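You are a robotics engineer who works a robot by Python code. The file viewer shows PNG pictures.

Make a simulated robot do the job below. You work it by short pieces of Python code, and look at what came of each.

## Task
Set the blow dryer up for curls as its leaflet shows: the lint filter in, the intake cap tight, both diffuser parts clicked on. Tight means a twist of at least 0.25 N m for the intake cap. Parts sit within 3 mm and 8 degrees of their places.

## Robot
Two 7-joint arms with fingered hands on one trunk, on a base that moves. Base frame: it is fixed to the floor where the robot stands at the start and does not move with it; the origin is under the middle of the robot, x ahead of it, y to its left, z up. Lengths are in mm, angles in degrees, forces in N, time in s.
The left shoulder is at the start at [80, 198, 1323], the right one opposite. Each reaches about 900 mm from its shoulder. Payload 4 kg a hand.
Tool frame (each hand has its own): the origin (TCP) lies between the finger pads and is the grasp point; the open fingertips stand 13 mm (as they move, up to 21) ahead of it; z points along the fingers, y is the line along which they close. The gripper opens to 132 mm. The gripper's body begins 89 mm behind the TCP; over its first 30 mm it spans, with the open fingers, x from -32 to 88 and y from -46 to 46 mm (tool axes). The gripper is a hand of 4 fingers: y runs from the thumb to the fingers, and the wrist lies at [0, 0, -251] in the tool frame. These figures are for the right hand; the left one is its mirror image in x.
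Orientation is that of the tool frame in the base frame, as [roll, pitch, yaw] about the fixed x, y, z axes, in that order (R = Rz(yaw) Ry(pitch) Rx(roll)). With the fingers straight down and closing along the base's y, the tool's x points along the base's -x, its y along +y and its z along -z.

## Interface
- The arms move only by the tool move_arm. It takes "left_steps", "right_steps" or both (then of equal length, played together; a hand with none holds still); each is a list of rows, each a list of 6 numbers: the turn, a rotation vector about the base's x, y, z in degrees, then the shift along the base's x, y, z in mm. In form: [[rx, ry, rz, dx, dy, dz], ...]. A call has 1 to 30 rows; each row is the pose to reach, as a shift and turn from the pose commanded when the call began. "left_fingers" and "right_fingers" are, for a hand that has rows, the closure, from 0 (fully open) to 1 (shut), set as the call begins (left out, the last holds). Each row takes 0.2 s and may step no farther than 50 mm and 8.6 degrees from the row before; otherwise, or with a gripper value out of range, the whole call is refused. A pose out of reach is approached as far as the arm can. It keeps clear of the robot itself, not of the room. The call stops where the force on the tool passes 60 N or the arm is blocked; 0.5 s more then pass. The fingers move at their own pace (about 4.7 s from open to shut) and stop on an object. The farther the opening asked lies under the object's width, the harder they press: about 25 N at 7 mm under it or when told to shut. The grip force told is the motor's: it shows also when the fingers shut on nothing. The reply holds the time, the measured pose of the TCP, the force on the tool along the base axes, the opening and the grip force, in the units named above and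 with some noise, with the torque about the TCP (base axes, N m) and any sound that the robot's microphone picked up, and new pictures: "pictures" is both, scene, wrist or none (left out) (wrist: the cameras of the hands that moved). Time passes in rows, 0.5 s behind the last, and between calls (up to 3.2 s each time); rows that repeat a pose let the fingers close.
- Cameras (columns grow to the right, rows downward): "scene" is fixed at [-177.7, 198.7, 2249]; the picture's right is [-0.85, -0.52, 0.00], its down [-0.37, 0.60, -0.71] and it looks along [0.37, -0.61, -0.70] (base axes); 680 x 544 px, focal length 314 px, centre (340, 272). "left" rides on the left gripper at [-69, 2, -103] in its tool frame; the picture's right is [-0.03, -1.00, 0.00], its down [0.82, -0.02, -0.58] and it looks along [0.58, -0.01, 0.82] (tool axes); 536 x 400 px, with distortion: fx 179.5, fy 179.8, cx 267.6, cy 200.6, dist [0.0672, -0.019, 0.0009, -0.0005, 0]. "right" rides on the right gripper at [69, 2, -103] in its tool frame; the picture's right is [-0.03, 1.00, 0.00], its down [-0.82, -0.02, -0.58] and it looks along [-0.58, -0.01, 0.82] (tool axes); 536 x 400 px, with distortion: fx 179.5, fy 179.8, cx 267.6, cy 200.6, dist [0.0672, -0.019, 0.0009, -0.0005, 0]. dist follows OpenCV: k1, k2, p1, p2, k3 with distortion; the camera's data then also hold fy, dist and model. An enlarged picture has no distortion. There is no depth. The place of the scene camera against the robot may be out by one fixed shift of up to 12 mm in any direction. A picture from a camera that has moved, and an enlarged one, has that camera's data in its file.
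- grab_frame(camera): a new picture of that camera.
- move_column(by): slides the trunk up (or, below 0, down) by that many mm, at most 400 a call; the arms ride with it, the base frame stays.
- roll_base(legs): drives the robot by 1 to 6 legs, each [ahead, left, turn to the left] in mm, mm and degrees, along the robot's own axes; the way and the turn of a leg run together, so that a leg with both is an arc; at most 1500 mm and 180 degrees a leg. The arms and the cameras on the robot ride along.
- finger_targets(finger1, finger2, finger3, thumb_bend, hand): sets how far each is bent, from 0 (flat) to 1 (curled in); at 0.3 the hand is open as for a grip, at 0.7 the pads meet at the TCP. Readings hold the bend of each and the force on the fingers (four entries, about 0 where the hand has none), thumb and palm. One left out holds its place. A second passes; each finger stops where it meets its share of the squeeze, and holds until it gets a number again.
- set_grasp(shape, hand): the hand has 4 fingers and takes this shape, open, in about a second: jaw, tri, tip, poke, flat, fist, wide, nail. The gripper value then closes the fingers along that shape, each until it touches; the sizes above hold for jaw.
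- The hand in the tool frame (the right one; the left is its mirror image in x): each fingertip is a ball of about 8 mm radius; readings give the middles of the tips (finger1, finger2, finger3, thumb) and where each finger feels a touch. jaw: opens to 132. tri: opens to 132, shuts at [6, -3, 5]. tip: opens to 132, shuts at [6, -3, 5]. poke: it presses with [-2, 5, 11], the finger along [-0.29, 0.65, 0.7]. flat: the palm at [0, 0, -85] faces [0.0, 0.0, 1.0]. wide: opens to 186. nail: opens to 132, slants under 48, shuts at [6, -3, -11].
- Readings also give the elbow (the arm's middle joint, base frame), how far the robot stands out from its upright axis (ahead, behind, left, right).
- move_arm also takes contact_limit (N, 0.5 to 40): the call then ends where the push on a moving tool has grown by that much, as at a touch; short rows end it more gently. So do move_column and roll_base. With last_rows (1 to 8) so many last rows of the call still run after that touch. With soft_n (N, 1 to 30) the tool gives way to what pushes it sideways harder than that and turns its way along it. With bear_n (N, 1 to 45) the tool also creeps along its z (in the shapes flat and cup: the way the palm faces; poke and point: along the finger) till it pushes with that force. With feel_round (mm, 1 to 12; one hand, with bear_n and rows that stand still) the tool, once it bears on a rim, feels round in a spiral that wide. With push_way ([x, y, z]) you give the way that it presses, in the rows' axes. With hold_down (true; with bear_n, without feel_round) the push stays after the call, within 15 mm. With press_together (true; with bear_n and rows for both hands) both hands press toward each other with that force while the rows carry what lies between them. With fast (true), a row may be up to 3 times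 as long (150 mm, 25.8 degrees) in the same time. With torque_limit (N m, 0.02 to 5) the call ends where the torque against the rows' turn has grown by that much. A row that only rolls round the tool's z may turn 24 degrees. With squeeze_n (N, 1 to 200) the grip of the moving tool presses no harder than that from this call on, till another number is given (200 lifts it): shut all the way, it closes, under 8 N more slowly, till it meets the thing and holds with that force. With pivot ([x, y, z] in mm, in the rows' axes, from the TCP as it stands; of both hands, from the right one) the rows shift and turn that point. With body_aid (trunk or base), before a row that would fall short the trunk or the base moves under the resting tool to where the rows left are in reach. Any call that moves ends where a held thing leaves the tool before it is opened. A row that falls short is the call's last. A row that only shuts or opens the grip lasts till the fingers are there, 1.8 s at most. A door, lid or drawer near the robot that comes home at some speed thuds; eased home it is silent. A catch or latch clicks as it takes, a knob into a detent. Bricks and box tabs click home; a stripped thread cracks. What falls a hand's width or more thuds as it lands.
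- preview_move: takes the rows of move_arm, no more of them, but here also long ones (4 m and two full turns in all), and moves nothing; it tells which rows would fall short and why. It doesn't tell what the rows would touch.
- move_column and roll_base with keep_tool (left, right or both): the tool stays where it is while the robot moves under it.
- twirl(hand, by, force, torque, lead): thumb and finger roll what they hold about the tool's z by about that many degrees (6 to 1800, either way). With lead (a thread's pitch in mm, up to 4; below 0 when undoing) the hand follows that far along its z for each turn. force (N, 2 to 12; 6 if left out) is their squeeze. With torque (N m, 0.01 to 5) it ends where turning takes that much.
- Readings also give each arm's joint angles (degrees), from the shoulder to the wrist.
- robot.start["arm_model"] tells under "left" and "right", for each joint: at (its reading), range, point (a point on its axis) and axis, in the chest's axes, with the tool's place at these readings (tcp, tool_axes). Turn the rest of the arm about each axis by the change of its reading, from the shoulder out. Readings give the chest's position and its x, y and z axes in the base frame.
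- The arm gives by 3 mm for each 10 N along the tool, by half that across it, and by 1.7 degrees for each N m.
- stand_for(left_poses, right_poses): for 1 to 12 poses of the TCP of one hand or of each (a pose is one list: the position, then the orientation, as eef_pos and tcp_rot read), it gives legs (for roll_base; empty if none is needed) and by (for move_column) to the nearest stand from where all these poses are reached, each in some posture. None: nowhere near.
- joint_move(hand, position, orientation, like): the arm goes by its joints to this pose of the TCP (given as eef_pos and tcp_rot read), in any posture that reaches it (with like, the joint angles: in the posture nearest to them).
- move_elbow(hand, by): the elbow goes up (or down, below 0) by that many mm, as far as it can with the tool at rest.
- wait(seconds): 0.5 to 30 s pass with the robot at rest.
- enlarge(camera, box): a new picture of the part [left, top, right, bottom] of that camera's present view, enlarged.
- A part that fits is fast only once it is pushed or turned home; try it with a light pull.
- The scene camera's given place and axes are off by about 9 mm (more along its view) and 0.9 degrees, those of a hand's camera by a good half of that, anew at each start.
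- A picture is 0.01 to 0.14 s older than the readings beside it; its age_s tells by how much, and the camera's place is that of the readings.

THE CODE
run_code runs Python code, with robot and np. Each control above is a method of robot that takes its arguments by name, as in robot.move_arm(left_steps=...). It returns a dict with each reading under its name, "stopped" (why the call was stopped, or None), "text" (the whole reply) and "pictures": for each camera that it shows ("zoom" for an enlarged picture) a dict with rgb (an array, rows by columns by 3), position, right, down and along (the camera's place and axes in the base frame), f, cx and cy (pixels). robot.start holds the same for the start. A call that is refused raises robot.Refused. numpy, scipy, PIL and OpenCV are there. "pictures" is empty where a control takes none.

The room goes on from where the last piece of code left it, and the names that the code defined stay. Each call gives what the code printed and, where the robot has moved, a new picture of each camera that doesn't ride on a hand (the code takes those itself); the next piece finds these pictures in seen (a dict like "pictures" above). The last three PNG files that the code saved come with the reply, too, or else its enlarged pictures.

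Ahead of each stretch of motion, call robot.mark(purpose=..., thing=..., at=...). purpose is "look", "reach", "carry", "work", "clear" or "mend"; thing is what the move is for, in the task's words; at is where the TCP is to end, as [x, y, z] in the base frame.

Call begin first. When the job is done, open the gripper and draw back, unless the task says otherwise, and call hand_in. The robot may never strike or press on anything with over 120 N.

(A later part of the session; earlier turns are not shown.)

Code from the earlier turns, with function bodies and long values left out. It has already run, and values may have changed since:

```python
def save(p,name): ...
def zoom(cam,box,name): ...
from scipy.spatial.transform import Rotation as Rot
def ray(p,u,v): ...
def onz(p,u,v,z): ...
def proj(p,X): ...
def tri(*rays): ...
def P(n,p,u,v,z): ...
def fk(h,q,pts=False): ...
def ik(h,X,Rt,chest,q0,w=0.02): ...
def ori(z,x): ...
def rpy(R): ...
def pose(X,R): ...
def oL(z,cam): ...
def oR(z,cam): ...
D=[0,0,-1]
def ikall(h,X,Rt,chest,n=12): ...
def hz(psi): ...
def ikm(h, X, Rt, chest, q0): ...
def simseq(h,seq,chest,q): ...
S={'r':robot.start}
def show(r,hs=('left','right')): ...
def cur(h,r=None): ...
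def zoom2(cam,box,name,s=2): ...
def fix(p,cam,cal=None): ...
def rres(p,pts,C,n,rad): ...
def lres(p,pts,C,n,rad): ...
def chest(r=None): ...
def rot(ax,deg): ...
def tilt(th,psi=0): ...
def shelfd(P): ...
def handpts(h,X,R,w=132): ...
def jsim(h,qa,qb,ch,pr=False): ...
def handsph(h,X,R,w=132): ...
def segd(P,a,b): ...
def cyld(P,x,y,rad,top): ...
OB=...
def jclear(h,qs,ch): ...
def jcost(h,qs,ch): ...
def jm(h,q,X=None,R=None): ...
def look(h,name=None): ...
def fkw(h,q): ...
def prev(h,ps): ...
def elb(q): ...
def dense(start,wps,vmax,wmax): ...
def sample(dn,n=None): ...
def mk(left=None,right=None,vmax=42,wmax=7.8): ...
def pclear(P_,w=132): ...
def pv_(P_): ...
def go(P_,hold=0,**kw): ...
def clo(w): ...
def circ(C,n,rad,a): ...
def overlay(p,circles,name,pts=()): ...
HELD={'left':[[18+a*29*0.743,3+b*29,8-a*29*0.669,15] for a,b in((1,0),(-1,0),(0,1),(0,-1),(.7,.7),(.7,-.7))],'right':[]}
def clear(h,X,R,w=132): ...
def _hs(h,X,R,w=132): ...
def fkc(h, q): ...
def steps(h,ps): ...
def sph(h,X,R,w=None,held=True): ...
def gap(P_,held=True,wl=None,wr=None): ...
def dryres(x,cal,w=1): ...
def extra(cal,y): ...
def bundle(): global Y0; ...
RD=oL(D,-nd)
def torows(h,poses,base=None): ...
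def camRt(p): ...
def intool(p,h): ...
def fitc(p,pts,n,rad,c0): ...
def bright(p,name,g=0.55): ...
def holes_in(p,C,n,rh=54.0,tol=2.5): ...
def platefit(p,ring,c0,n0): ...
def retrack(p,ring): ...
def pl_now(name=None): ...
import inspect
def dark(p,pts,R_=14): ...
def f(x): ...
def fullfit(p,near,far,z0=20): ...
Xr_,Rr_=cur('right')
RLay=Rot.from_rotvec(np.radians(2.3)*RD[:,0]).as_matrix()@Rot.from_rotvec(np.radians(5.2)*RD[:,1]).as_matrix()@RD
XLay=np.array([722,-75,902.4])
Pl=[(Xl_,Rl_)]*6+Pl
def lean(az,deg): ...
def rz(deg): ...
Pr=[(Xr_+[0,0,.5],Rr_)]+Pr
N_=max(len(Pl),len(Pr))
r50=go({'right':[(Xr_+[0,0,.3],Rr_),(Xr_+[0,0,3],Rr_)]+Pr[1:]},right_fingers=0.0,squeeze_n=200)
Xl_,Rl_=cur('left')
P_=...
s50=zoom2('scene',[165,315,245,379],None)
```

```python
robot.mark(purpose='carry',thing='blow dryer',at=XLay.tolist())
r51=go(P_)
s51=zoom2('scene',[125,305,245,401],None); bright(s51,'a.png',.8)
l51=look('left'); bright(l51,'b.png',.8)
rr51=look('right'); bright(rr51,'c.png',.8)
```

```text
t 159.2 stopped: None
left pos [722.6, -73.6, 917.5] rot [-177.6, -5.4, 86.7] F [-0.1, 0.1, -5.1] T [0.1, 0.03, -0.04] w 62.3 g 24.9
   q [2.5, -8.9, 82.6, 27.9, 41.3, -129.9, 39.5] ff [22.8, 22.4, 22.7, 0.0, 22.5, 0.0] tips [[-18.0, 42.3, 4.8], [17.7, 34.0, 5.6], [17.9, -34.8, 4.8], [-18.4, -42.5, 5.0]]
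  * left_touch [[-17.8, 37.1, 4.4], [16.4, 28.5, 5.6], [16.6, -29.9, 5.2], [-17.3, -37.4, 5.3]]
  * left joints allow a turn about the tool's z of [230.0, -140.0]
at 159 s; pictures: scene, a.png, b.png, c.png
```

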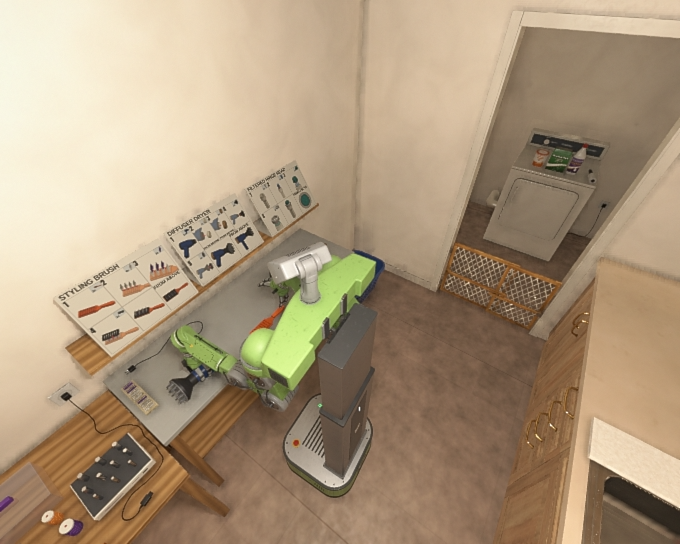

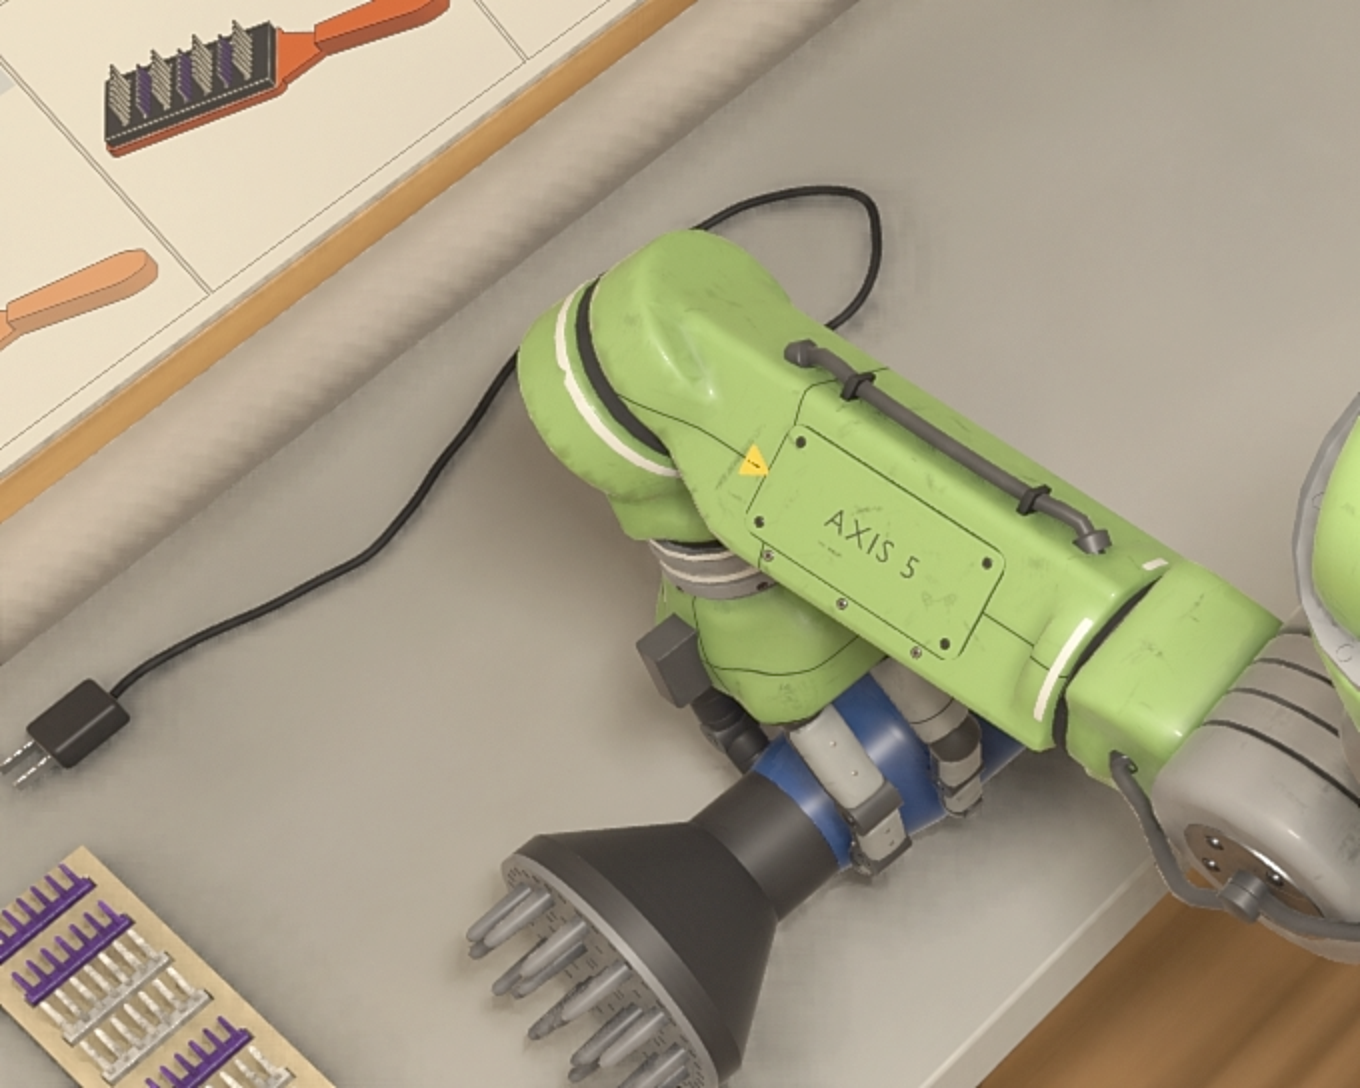

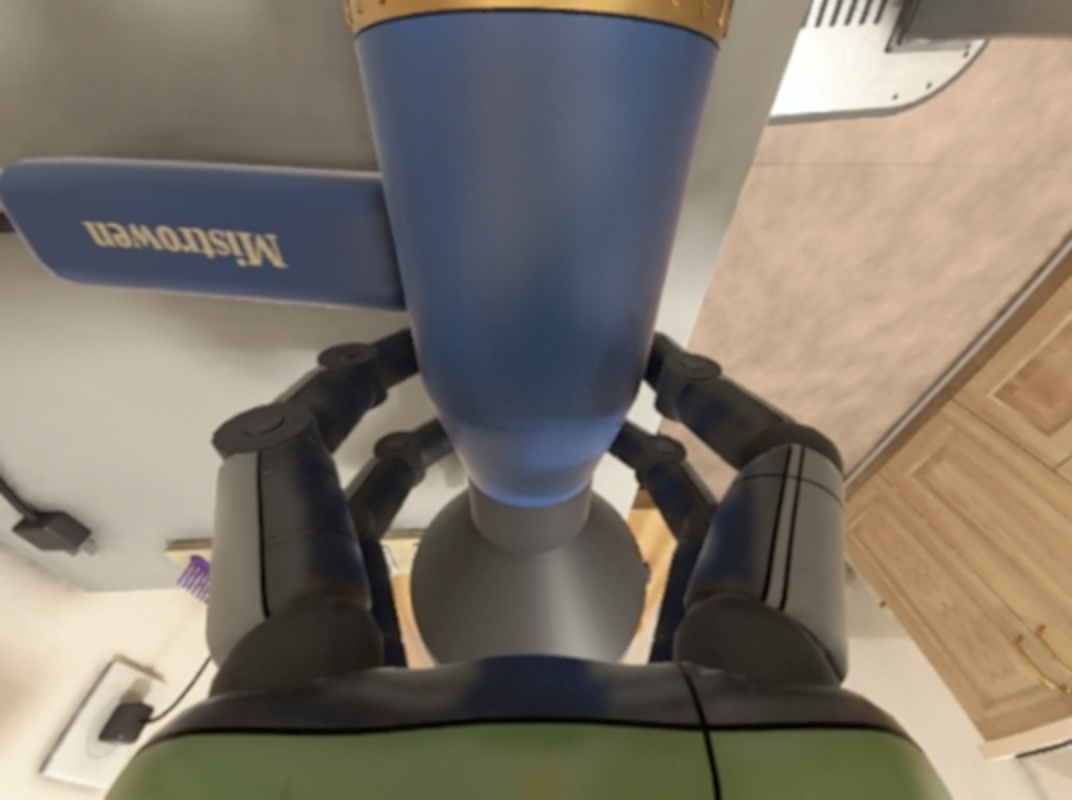

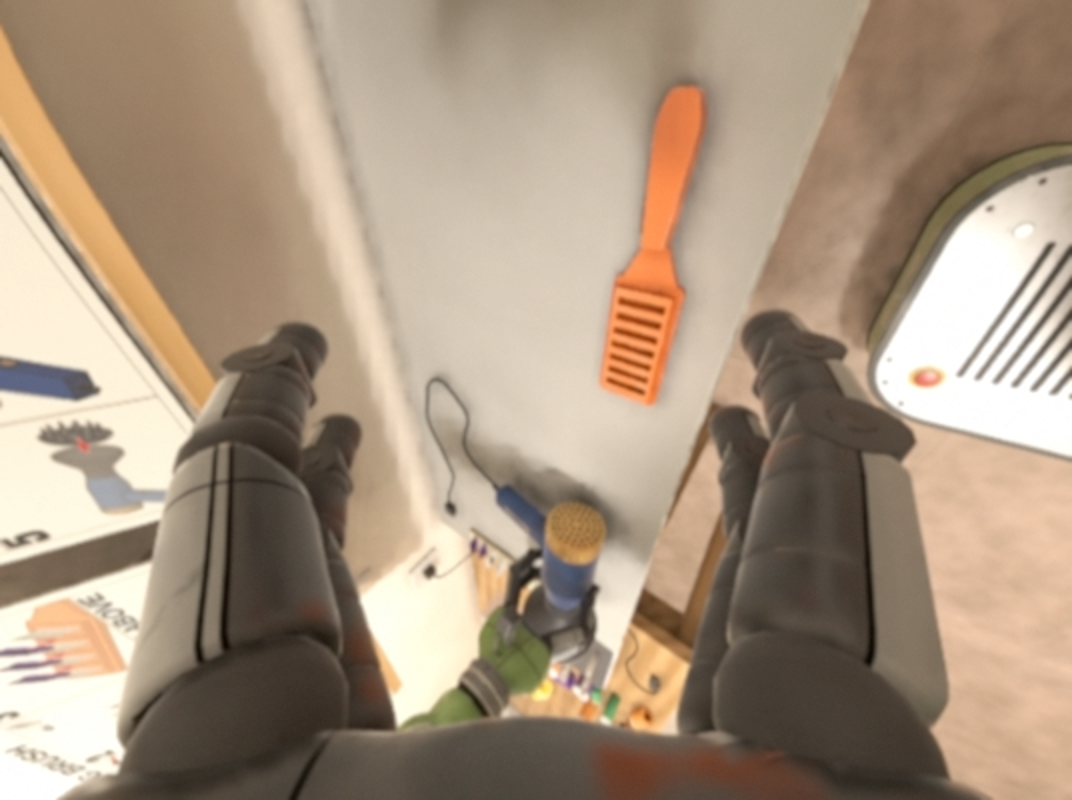

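```python
r52=show(robot.move_arm(left_steps=[[0,0,0,0,0,-z_] for z_ in (5,9,12,14,16,18,20)],contact_limit=4.5),('left',))
z52=zoom2('right',[215,215,345,345],None); bright(z52,'a.png',.8)
```

```text
t 161.2 stopped: stopped in row 7 (left hand): the force on the tool changed by as much as was asked; the commanded pose now lies on the row's line, as far along as the tool got
left pos [722.8, -73.6, 901.9] rot [-178.2, -5.3, 86.9] F [0.0, 0.5, -2.3] T [-0.01, -0.11, -0.01] w 62.4 g 25.6
   q [2.4, -9.6, 80.4, 29.4, 39.2, -126.5, 37.7] ff [22.8, 22.5, 22.9, 0.0, 22.8, 0.1] tips [[-18.0, 42.3, 4.8], [17.7, 34.0, 5.6], [17.9, -34.8, 4.8], [-18.4, -42.5, 5.0]]
  * left_touch [[-18.0, 37.0, 4.8], [16.7, 28.8, 4.9], [17.1, -30.2, 5.7], [-18.1, -38.7, 4.8]]
  * left joints allow a turn about the tool's z of [230.0, -140.0]
  * stopped in row 7 (left hand) the force on the tool changed by as much as was asked; the commanded pose now lies on the row's line, as far along as the tool got
at 161 s; pictures: scene, a.png
```

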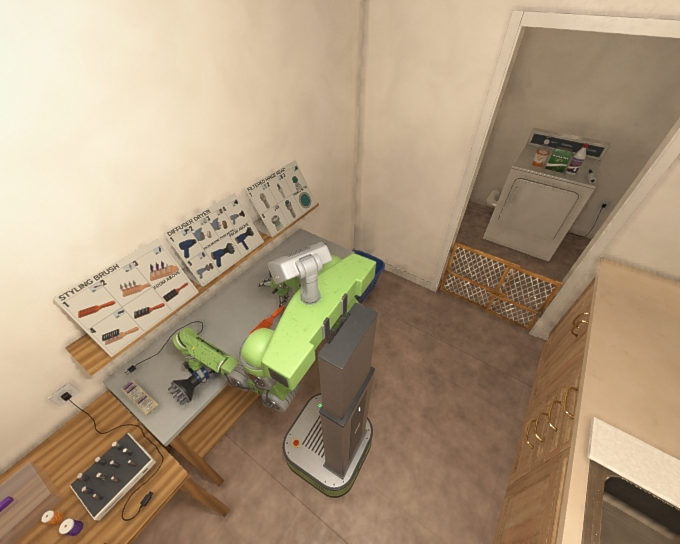

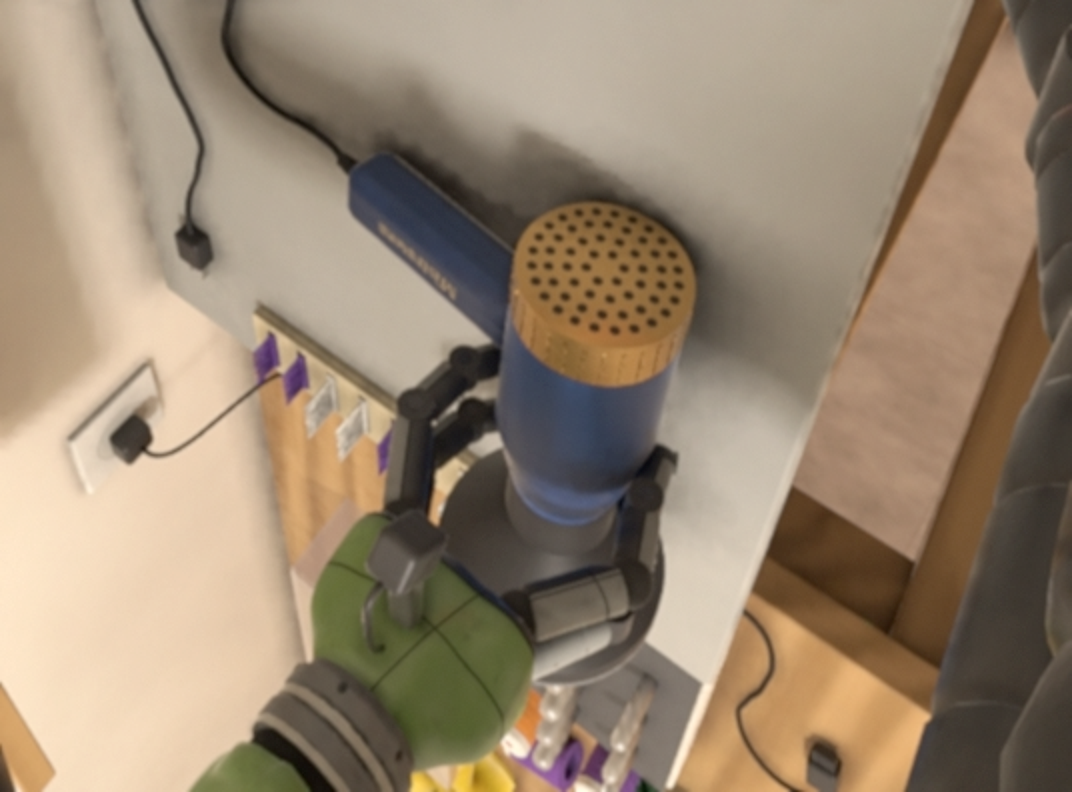

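```python
Xl_,Rl_=cur('left'); E=np.array(HELD['left'],float); DP,DRr=Xl_+E[:,:3]@Rl_.T,E[:,3]
OB['dryer']=lambda P:(np.linalg.norm(np.atleast_2d(P)[:,None]-DP[None],axis=2)-DRr[None]).min(1)
HELDL=HELD['left']; HELD['left']=[]
Pl=mk(left=[(Xl_-Rl_[:,2]*25,Rl_),(Xl_+[-4,-4,75],lean(0,6)@Rl_),([620,-40,1060],lean(0,36)@RD)],vmax=32,wmax=6.5)['left']
Pl=[(Xl_-[0,0,1],Rl_),(Xl_-[0,0,1.5],Rl_),(Xl_-[0,0,1.5],Rl_),(Xl_+[0,0,3],Rl_)]+Pl
P_={'left':Pl}
print([round(clear('left',*p_,w=min(131,62+5.6*(i+1)))['dryer']) for i,p_ in enumerate(Pl)],pclear(P_,131),gap(P_),pv_(P_))
```

```text
[-5, -2, 1, 3, 6, 21, 43, 67, 90, 103, 115, 125, 129] {'left': (13, {'table': 32, 'dryer': 4})} [330, 331, 331, 329, 325, 317, 312, 313, 311, 314, 323, 333, 339] every row is in reach
at 161 s; pictures: scene
```

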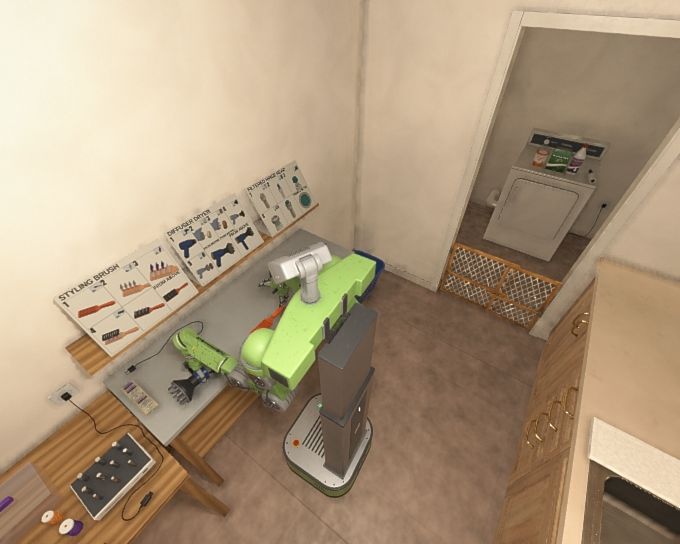

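```python
robot.mark(purpose='clear',thing='blow dryer',at=[620,-40,1060])
r53=show(robot.move_arm(left_steps=[[0,0,0,0,0,-z_] for z_ in (1,1.5,1.5,1.5)],left_fingers=clo(98)),('left',))
assert max(r53['left_finger forces'])<1.5
Xl_,Rl_=cur('left')
r54=go(mk(left=[(Xl_-Rl_[:,2]*25,Rl_),(Xl_+[-4,-4,75],lean(0,6)@Rl_),([620,-40,1060],lean(0,36)@RD)],vmax=34,wmax=7),left_fingers=0.0)
s54=zoom2('scene',[95,270,295,430],None); bright(s54,'a.png',.8)
l54=look('left'); bright(l54,'b.png',.8)
z54=zoom2('right',[215,215,345,345],None); bright(z54,'c.png',.8)
```

```text
t 162.5 stopped: None
left pos [721.8, -74.6, 901.8] rot [-177.4, -5.5, 86.8] F [0.0, 0.6, -0.4] T [0.03, 0.0, 0.0] w 92.4 g 0.1
   q [2.3, -8.6, 79.9, 28.4, 39.3, -127.0, 38.0] ff [0.0, 0.1, 0.1, 0.0, 0.0, 0.0] tips [[-18.1, 57.4, 4.5], [18.2, 56.8, 5.1], [18.3, -55.6, 5.0], [-18.6, -58.5, 5.1]]
  * left_mean force [0.07, 0.2, 0.35]
  * right_mean force [-0.26, -0.13, 0.0]
  * left joints allow a turn about the tool's z of [230.0, -140.0]
t 164.3 stopped: stopped in row 7 (left hand): the arm was blocked (arm near the robot's body); the commanded pose is now the measured one
left pos [680.9, -64.1, 1032.4] rot [160.2, -4.2, 87.4] F [2.2, 1.8, -2.9] T [-0.01, 0.3, 0.01] w 131.8 g 0.0
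   q [7.4, -41.3, 95.8, 70.3, 48.0, -132.0, 37.0] ff [0.0, 0.0, 0.0, 0.0, 0.0, 0.0] tips [[-18.2, 74.0, 5.9], [18.6, 73.9, 5.2], [18.1, -74.7, 4.8], [-18.9, -74.8, 4.7]]
  * left joints allow a turn about the tool's z of [230.0, -130.0]
  * the left upper arm leant on something, up to 55 N 
  * hardest press of base, trunk or arm so far 48 N
  * stops so far 1
  * stopped in row 7 (left hand) the arm was blocked (arm near the robot's body); the commanded pose is now the measured one
at 164 s; hardest press of base, trunk or arm so far: 48 N; pictures: scene, a.png, b.png, c.png
```

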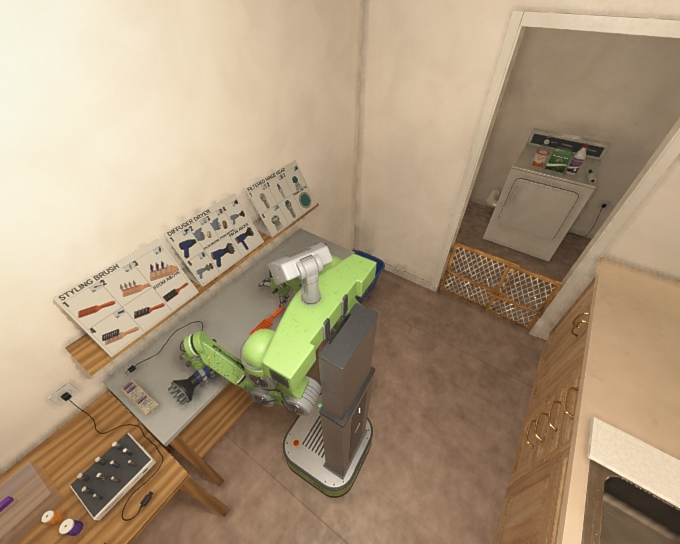

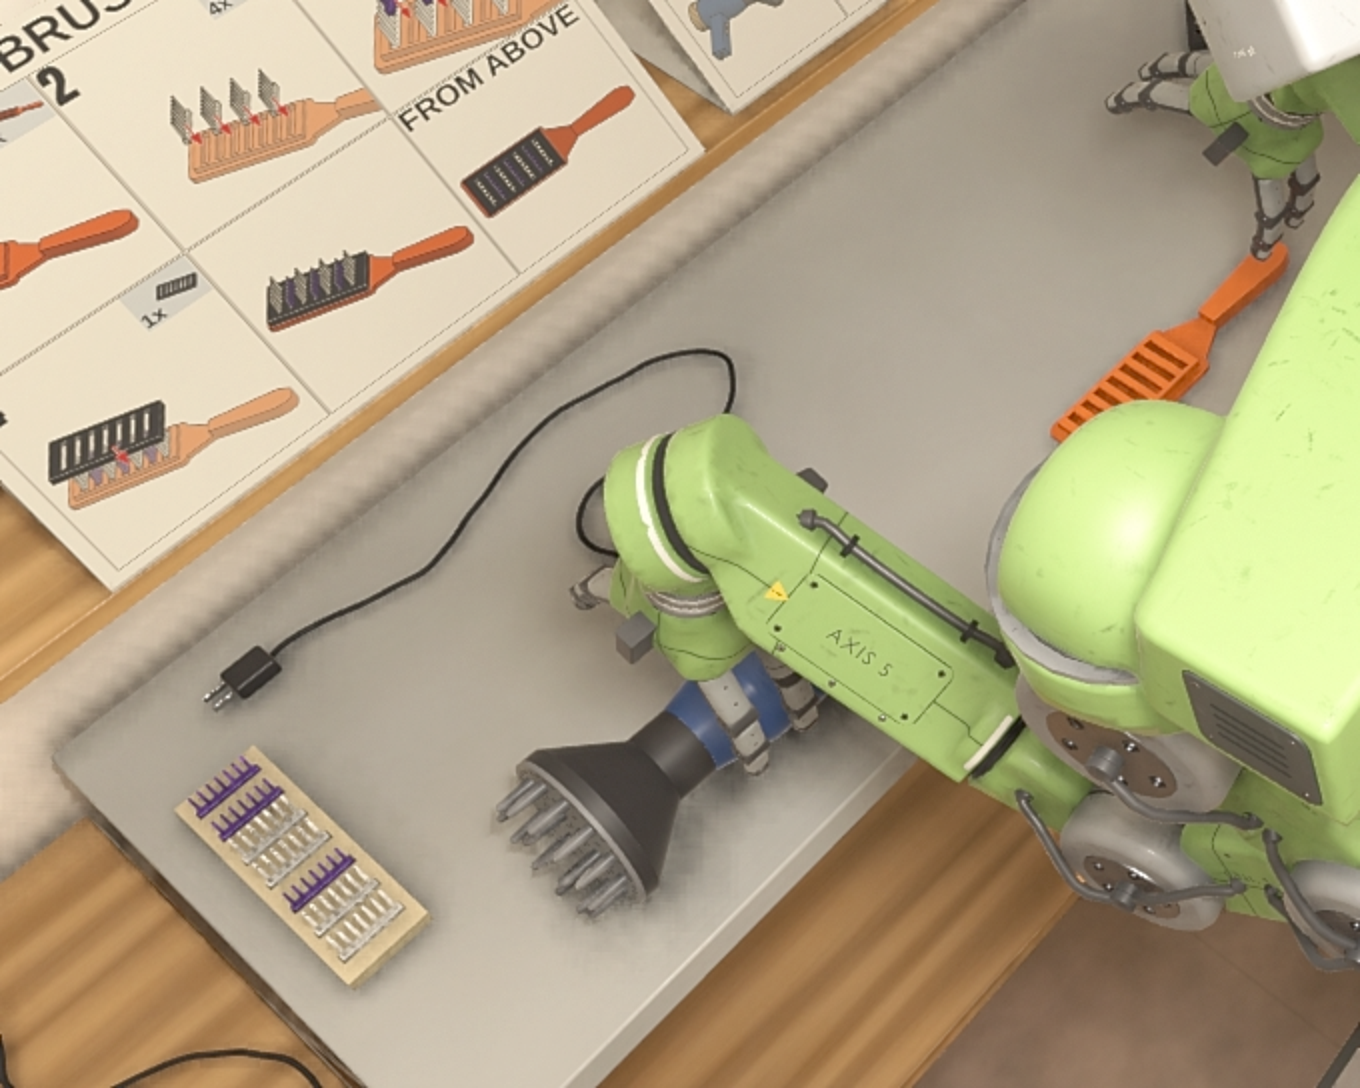

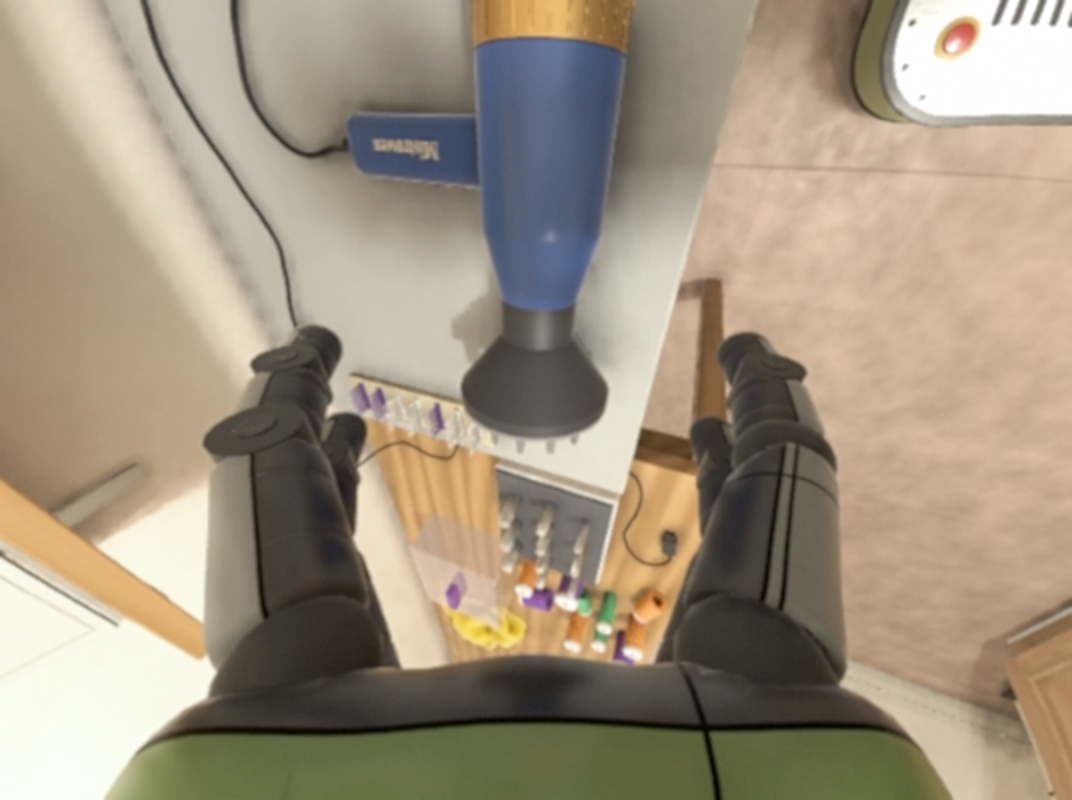

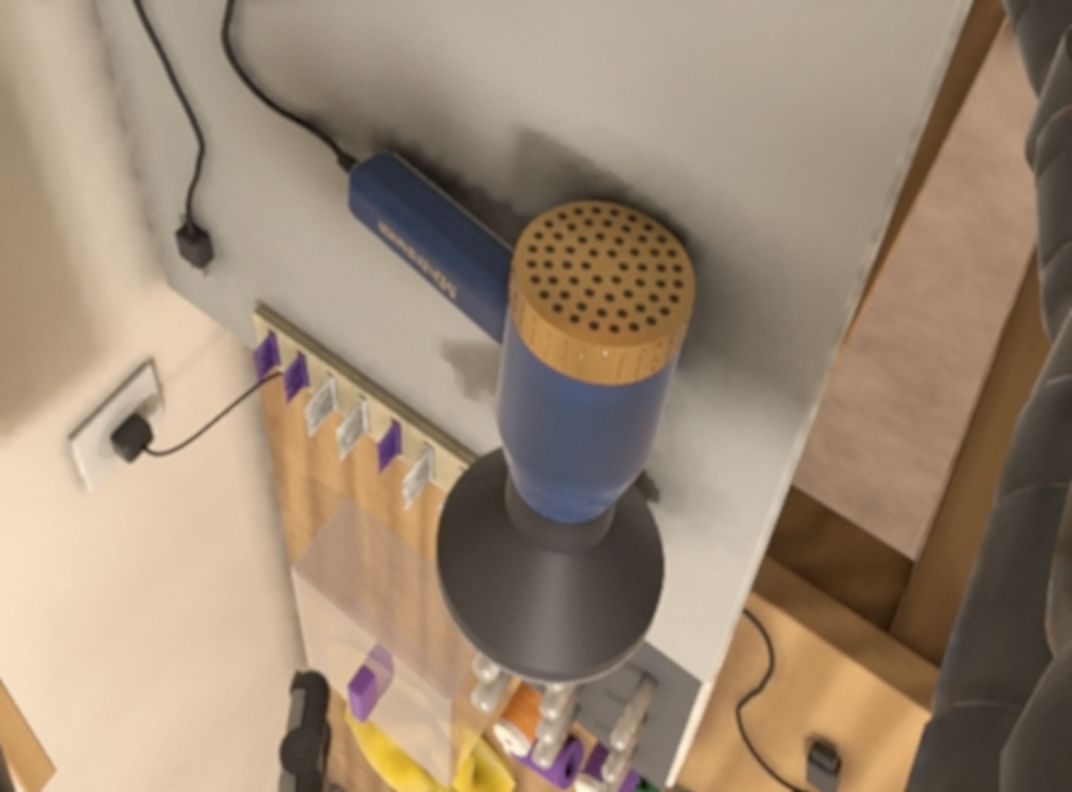

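```python
print(r54['text'])
for nm_,r_ in (('start',robot.start),('r50',r50),('r51',r51),('r53',r53),('r54',r54)): print(nm_,r_['left_joint angles'],r_['left_elbow'],r_['chest position'])
print(robot.start['arm_model']['left'])
z_=zoom2('scene',[225,310,375,430],None); bright(z_,'a.png',.8)
z_=zoom2('scene',[280,365,345,417],None); bright(z_,'b.png',.7)
```

```text
t: 164.3
left_eef_pos: [680.9, -64.1, 1032.4]
left_tcp_rot: [160.2, -4.2, 87.4]
left_ft_force: [2.2, 1.8, -2.9]
left_torque: [-0.01, 0.3, 0.01]
left_gripper_width: 131.8
left_grasp_force: 0.0
left_shape: jaw
left_bend: [0.3, 0.3, 0.3, 0.3]
left_finger forces: [0.0, 0.0, 0.0, 0.0, 0.0, 0.0]
left_fingertips: [[-18.2, 74.0, 5.9], [18.6, 73.9, 5.2], [18.1, -74.7, 4.8], [-18.9, -74.8, 4.7]]
left_joint angles: [7.4, -41.3, 95.8, 70.3, 48.0, -132.0, 37.0]
left_elbow: [327.7, -115.5, 1125.4]
right_eef_pos: [637.2, -521.3, 1079.4]
right_tcp_rot: [-144.2, 0.5, -90.9]
right_ft_force: [-0.6, -0.4, 0.6]
right_torque: [-0.03, -0.03, 0.03]
right_gripper_width: 131.8
right_grasp_force: 0.1
right_shape: jaw
right_bend: [0.3, 0.3, 0.3, 0.3]
right_finger forces: [0.0, 0.0, 0.1, 0.0, 0.0, 0.0]
right_fingertips: [[17.9, 73.7, 4.5], [-17.0, 74.3, 5.0], [-17.9, -73.5, 5.3], [17.9, -74.5, 5.3]]
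right_joint angles: [2.0, -45.0, 72.0, 114.8, 50.7, -134.4, -130.1]
right_elbow: [272.3, -514.3, 1063.7]
left joints allow a turn about the tool's z of: [230.0, -130.0]
the left upper arm leant on something, up to 55 N
trunk travel left (down, up): [-728.0, 112.0]
robot x, y, heading: [198.9, -316.6, 0.7]
stands out: [566.0, 275.0, 298.0, 301.0]
chest position: [200.1, -318.6, 1318.4]
chest axes: [[1.0, 0.0085, -0.0002], [-0.0085, 1.0, 0.0001], [0.0002, -0.0001, 1.0]]
hardest press of base, trunk or arm so far: 48 N
stops so far: 1
stopped in row 7 (left hand): the arm was blocked (arm near the robot's body); the commanded pose is now the measured one
start [-28.7, -36.0, 93.7, 60.2, 106.3, 163.3, -135.0] [135.5, 169.6, 1129.1] [2.1, -0.5, 1323.4]
r50 [-34.5, -33.7, 57.6, 58.9, -69.6, -81.5, 31.2] [286.6, -124.7, 1046.7] [203.5, -319.4, 1320.7]
r51 [2.5, -8.9, 82.6, 27.9, 41.3, -129.9, 39.5] [424.4, -112.1, 1143.4] [202.8, -318.4, 1321.3]
r53 [2.3, -8.6, 79.9, 28.4, 39.3, -127.0, 38.0] [421.2, -115.5, 1135.3] [202.4, -319.0, 1320.5]
r54 [7.4, -41.3, 95.8, 70.3, 48.0, -132.0, 37.0] [327.7, -115.5, 1125.4] [200.1, -318.6, 1318.4]
{'at': [-28.67, -35.99, 93.74, 60.19, 106.32, 163.33, -135.01], 'range': [[-107.0, 107.0], [-66.0, 124.0], [-26.0, 95.0], [2.0, 147.0], [-164.0, 164.0], [-164.0, 164.0], [-172.0, 172.0]], 'point': [[78.3, 198.5, 100.1], [78.4, 198.4, 0.1], [-8.0, 245.7, -135.9], [133.5, 168.3, -194.8], [224.0, 118.8, -180.8], [384.7, 30.9, -83.3], [384.8, 30.9, -153.3]], 'axis': [[-0.0012, 0.0007, 1.0], [-0.4798, -0.8774, 0.0], [-0.4798, -0.8774, 0.0], [-0.4798, -0.8774, 0.0], [-0.7746, 0.4235, -0.4698], [-0.6132, 0.6126, 0.4987], [-0.0016, 0.0008, 1.0]], 'slides': [False, False, False, False, False, False, False], 'tcp': [385.1, 30.7, -334.7], 'tool_axes': [[-1.0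, -0.0001, -0.0016], [-0.0001, 1.0, -0.0008], [0.0016, -0.0008, -1.0]]}
at 164 s; hardest press of base, trunk or arm so far: 48 N; pictures: a.png, b.png
```

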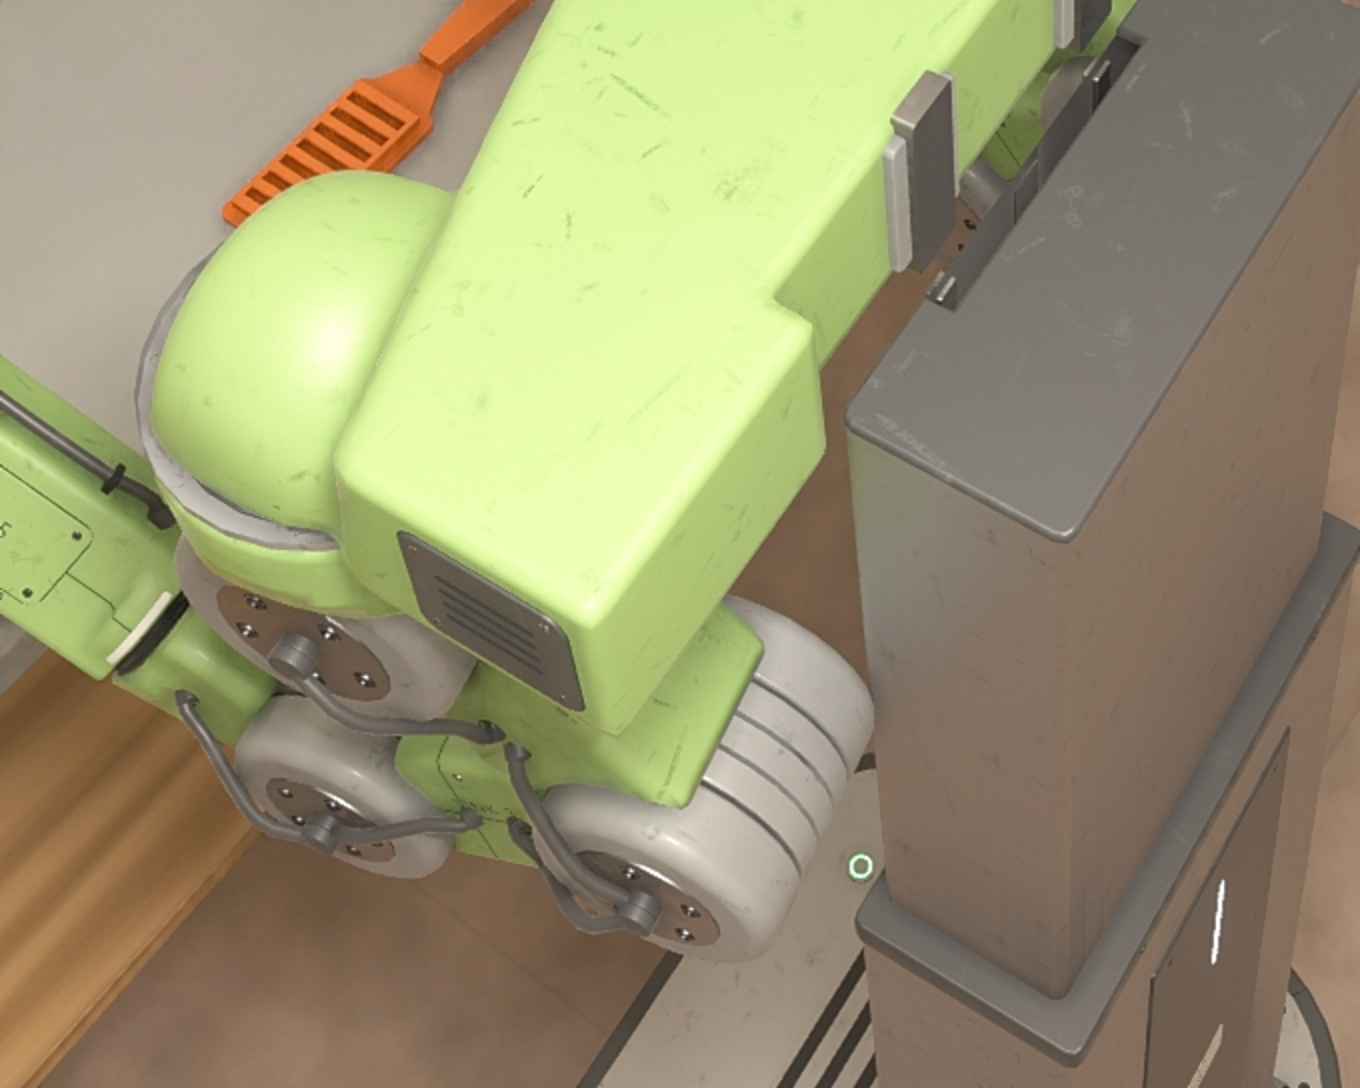

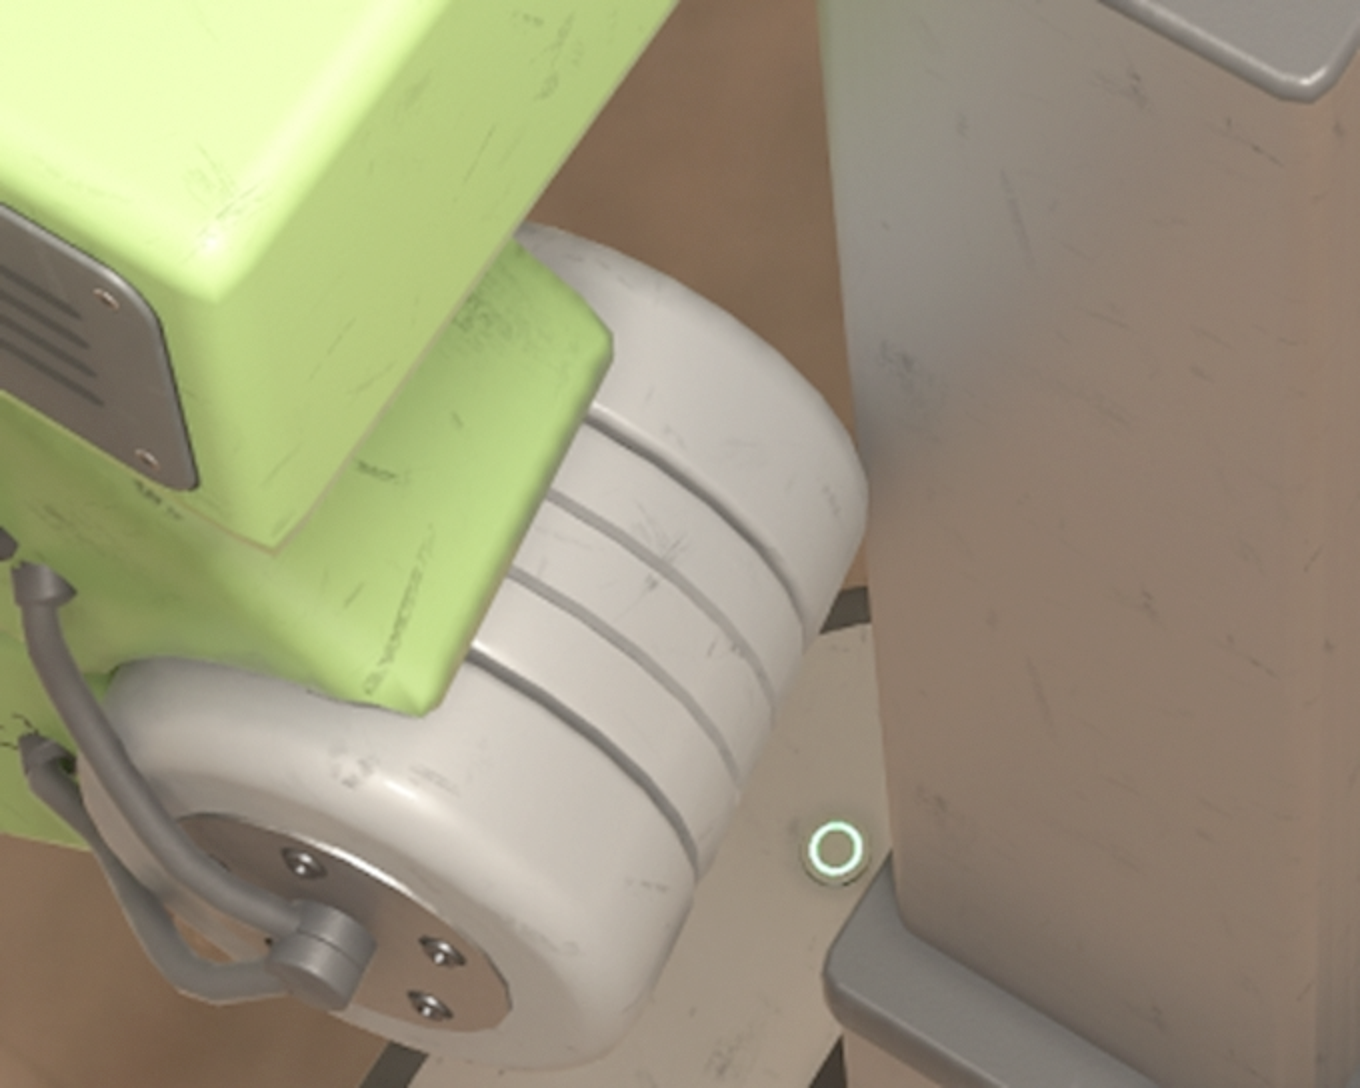

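```python
Xl_,Rl_=cur('left'); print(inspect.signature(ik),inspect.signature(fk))
def house(q):
    r_=168*np.sin(np.radians(q[1])); return np.round([78.4+r_*np.cos(np.radians(q[0])),198.4+r_*np.sin(np.radians(q[0]))])
print('now',house(r54['left_joint angles']),'right',house(r54['right_joint angles']))
for d_ in ([35,-55,0],[40,-60,8]):
    P_=mk(left=[(Xl_+d_,Rl_)],vmax=22)
    W_=Xl_+d_-251*Rl_[:,2]-np.array([280,-119,0]); W0=Xl_-251*Rl_[:,2]-np.array([280,-119,0])
    print(d_,'wrist az/range',np.degrees(np.arctan2(W0[1],W0[0])).round(1),np.hypot(*W0[:2]).round(),'->',np.degrees(np.arctan2(W_[1],W_[0])).round(1),np.hypot(*W_[:2]).round(),[round(clear('left',*p_)['dryer']) for p_ in P_['left']],pclear(P_),gap(P_),pv_(P_))
```

```text
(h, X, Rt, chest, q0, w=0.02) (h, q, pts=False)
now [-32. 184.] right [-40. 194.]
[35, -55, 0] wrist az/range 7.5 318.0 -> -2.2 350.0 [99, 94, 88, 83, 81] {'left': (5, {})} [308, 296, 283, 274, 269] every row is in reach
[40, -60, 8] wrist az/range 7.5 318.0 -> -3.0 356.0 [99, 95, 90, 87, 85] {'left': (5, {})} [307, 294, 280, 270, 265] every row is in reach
at 164 s; hardest press of base, trunk or arm so far: 48 N; pictures: scene
```

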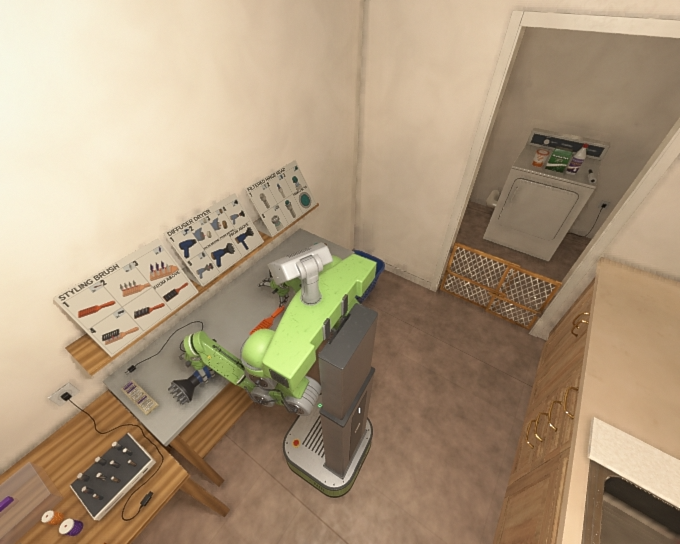

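```python
robot.mark(purpose='mend',thing="left arm (off the robot's column)",at=(Xl_+[40,-60,8]).tolist())
r55=go(mk(left=[(Xl_+[40,-60,8],Rl_)],vmax=22))
z_=zoom2('scene',[95,225,375,449],None); bright(z_,'a.png',.8)
l55=zoom2('left',[130,0,400,270],None); bright(l55,'b.png',.75)
z_=zoom2('scene',[155,365,215,413],None); bright(z_,'c.png',.7)
```

```text
t 166.1 stopped: None
left pos [725.1, -127.5, 1037.7] rot [161.9, -4.4, 87.4] F [-1.0, 1.1, 0.2] T [0.0, -0.01, 0.0] w 131.8 g 0.1
   q [-3.7, -26.0, 93.1, 57.7, 46.0, -135.3, 48.5] ff [0.0, 0.0, 0.0, 0.0, 0.0, 0.0] tips [[-18.2, 74.0, 5.9], [18.6, 73.9, 5.2], [18.1, -74.7, 4.8], [-18.8, -73.7, 5.4]]
  * left joints allow a turn about the tool's z of [240.0, -120.0]
  * the left upper arm leant on something, up to 7 N 
  * hardest press of base, trunk or arm so far 48 N
  * stops so far 1
at 166 s; hardest press of base, trunk or arm so far: 48 N; pictures: scene, a.png, b.png, c.png
```

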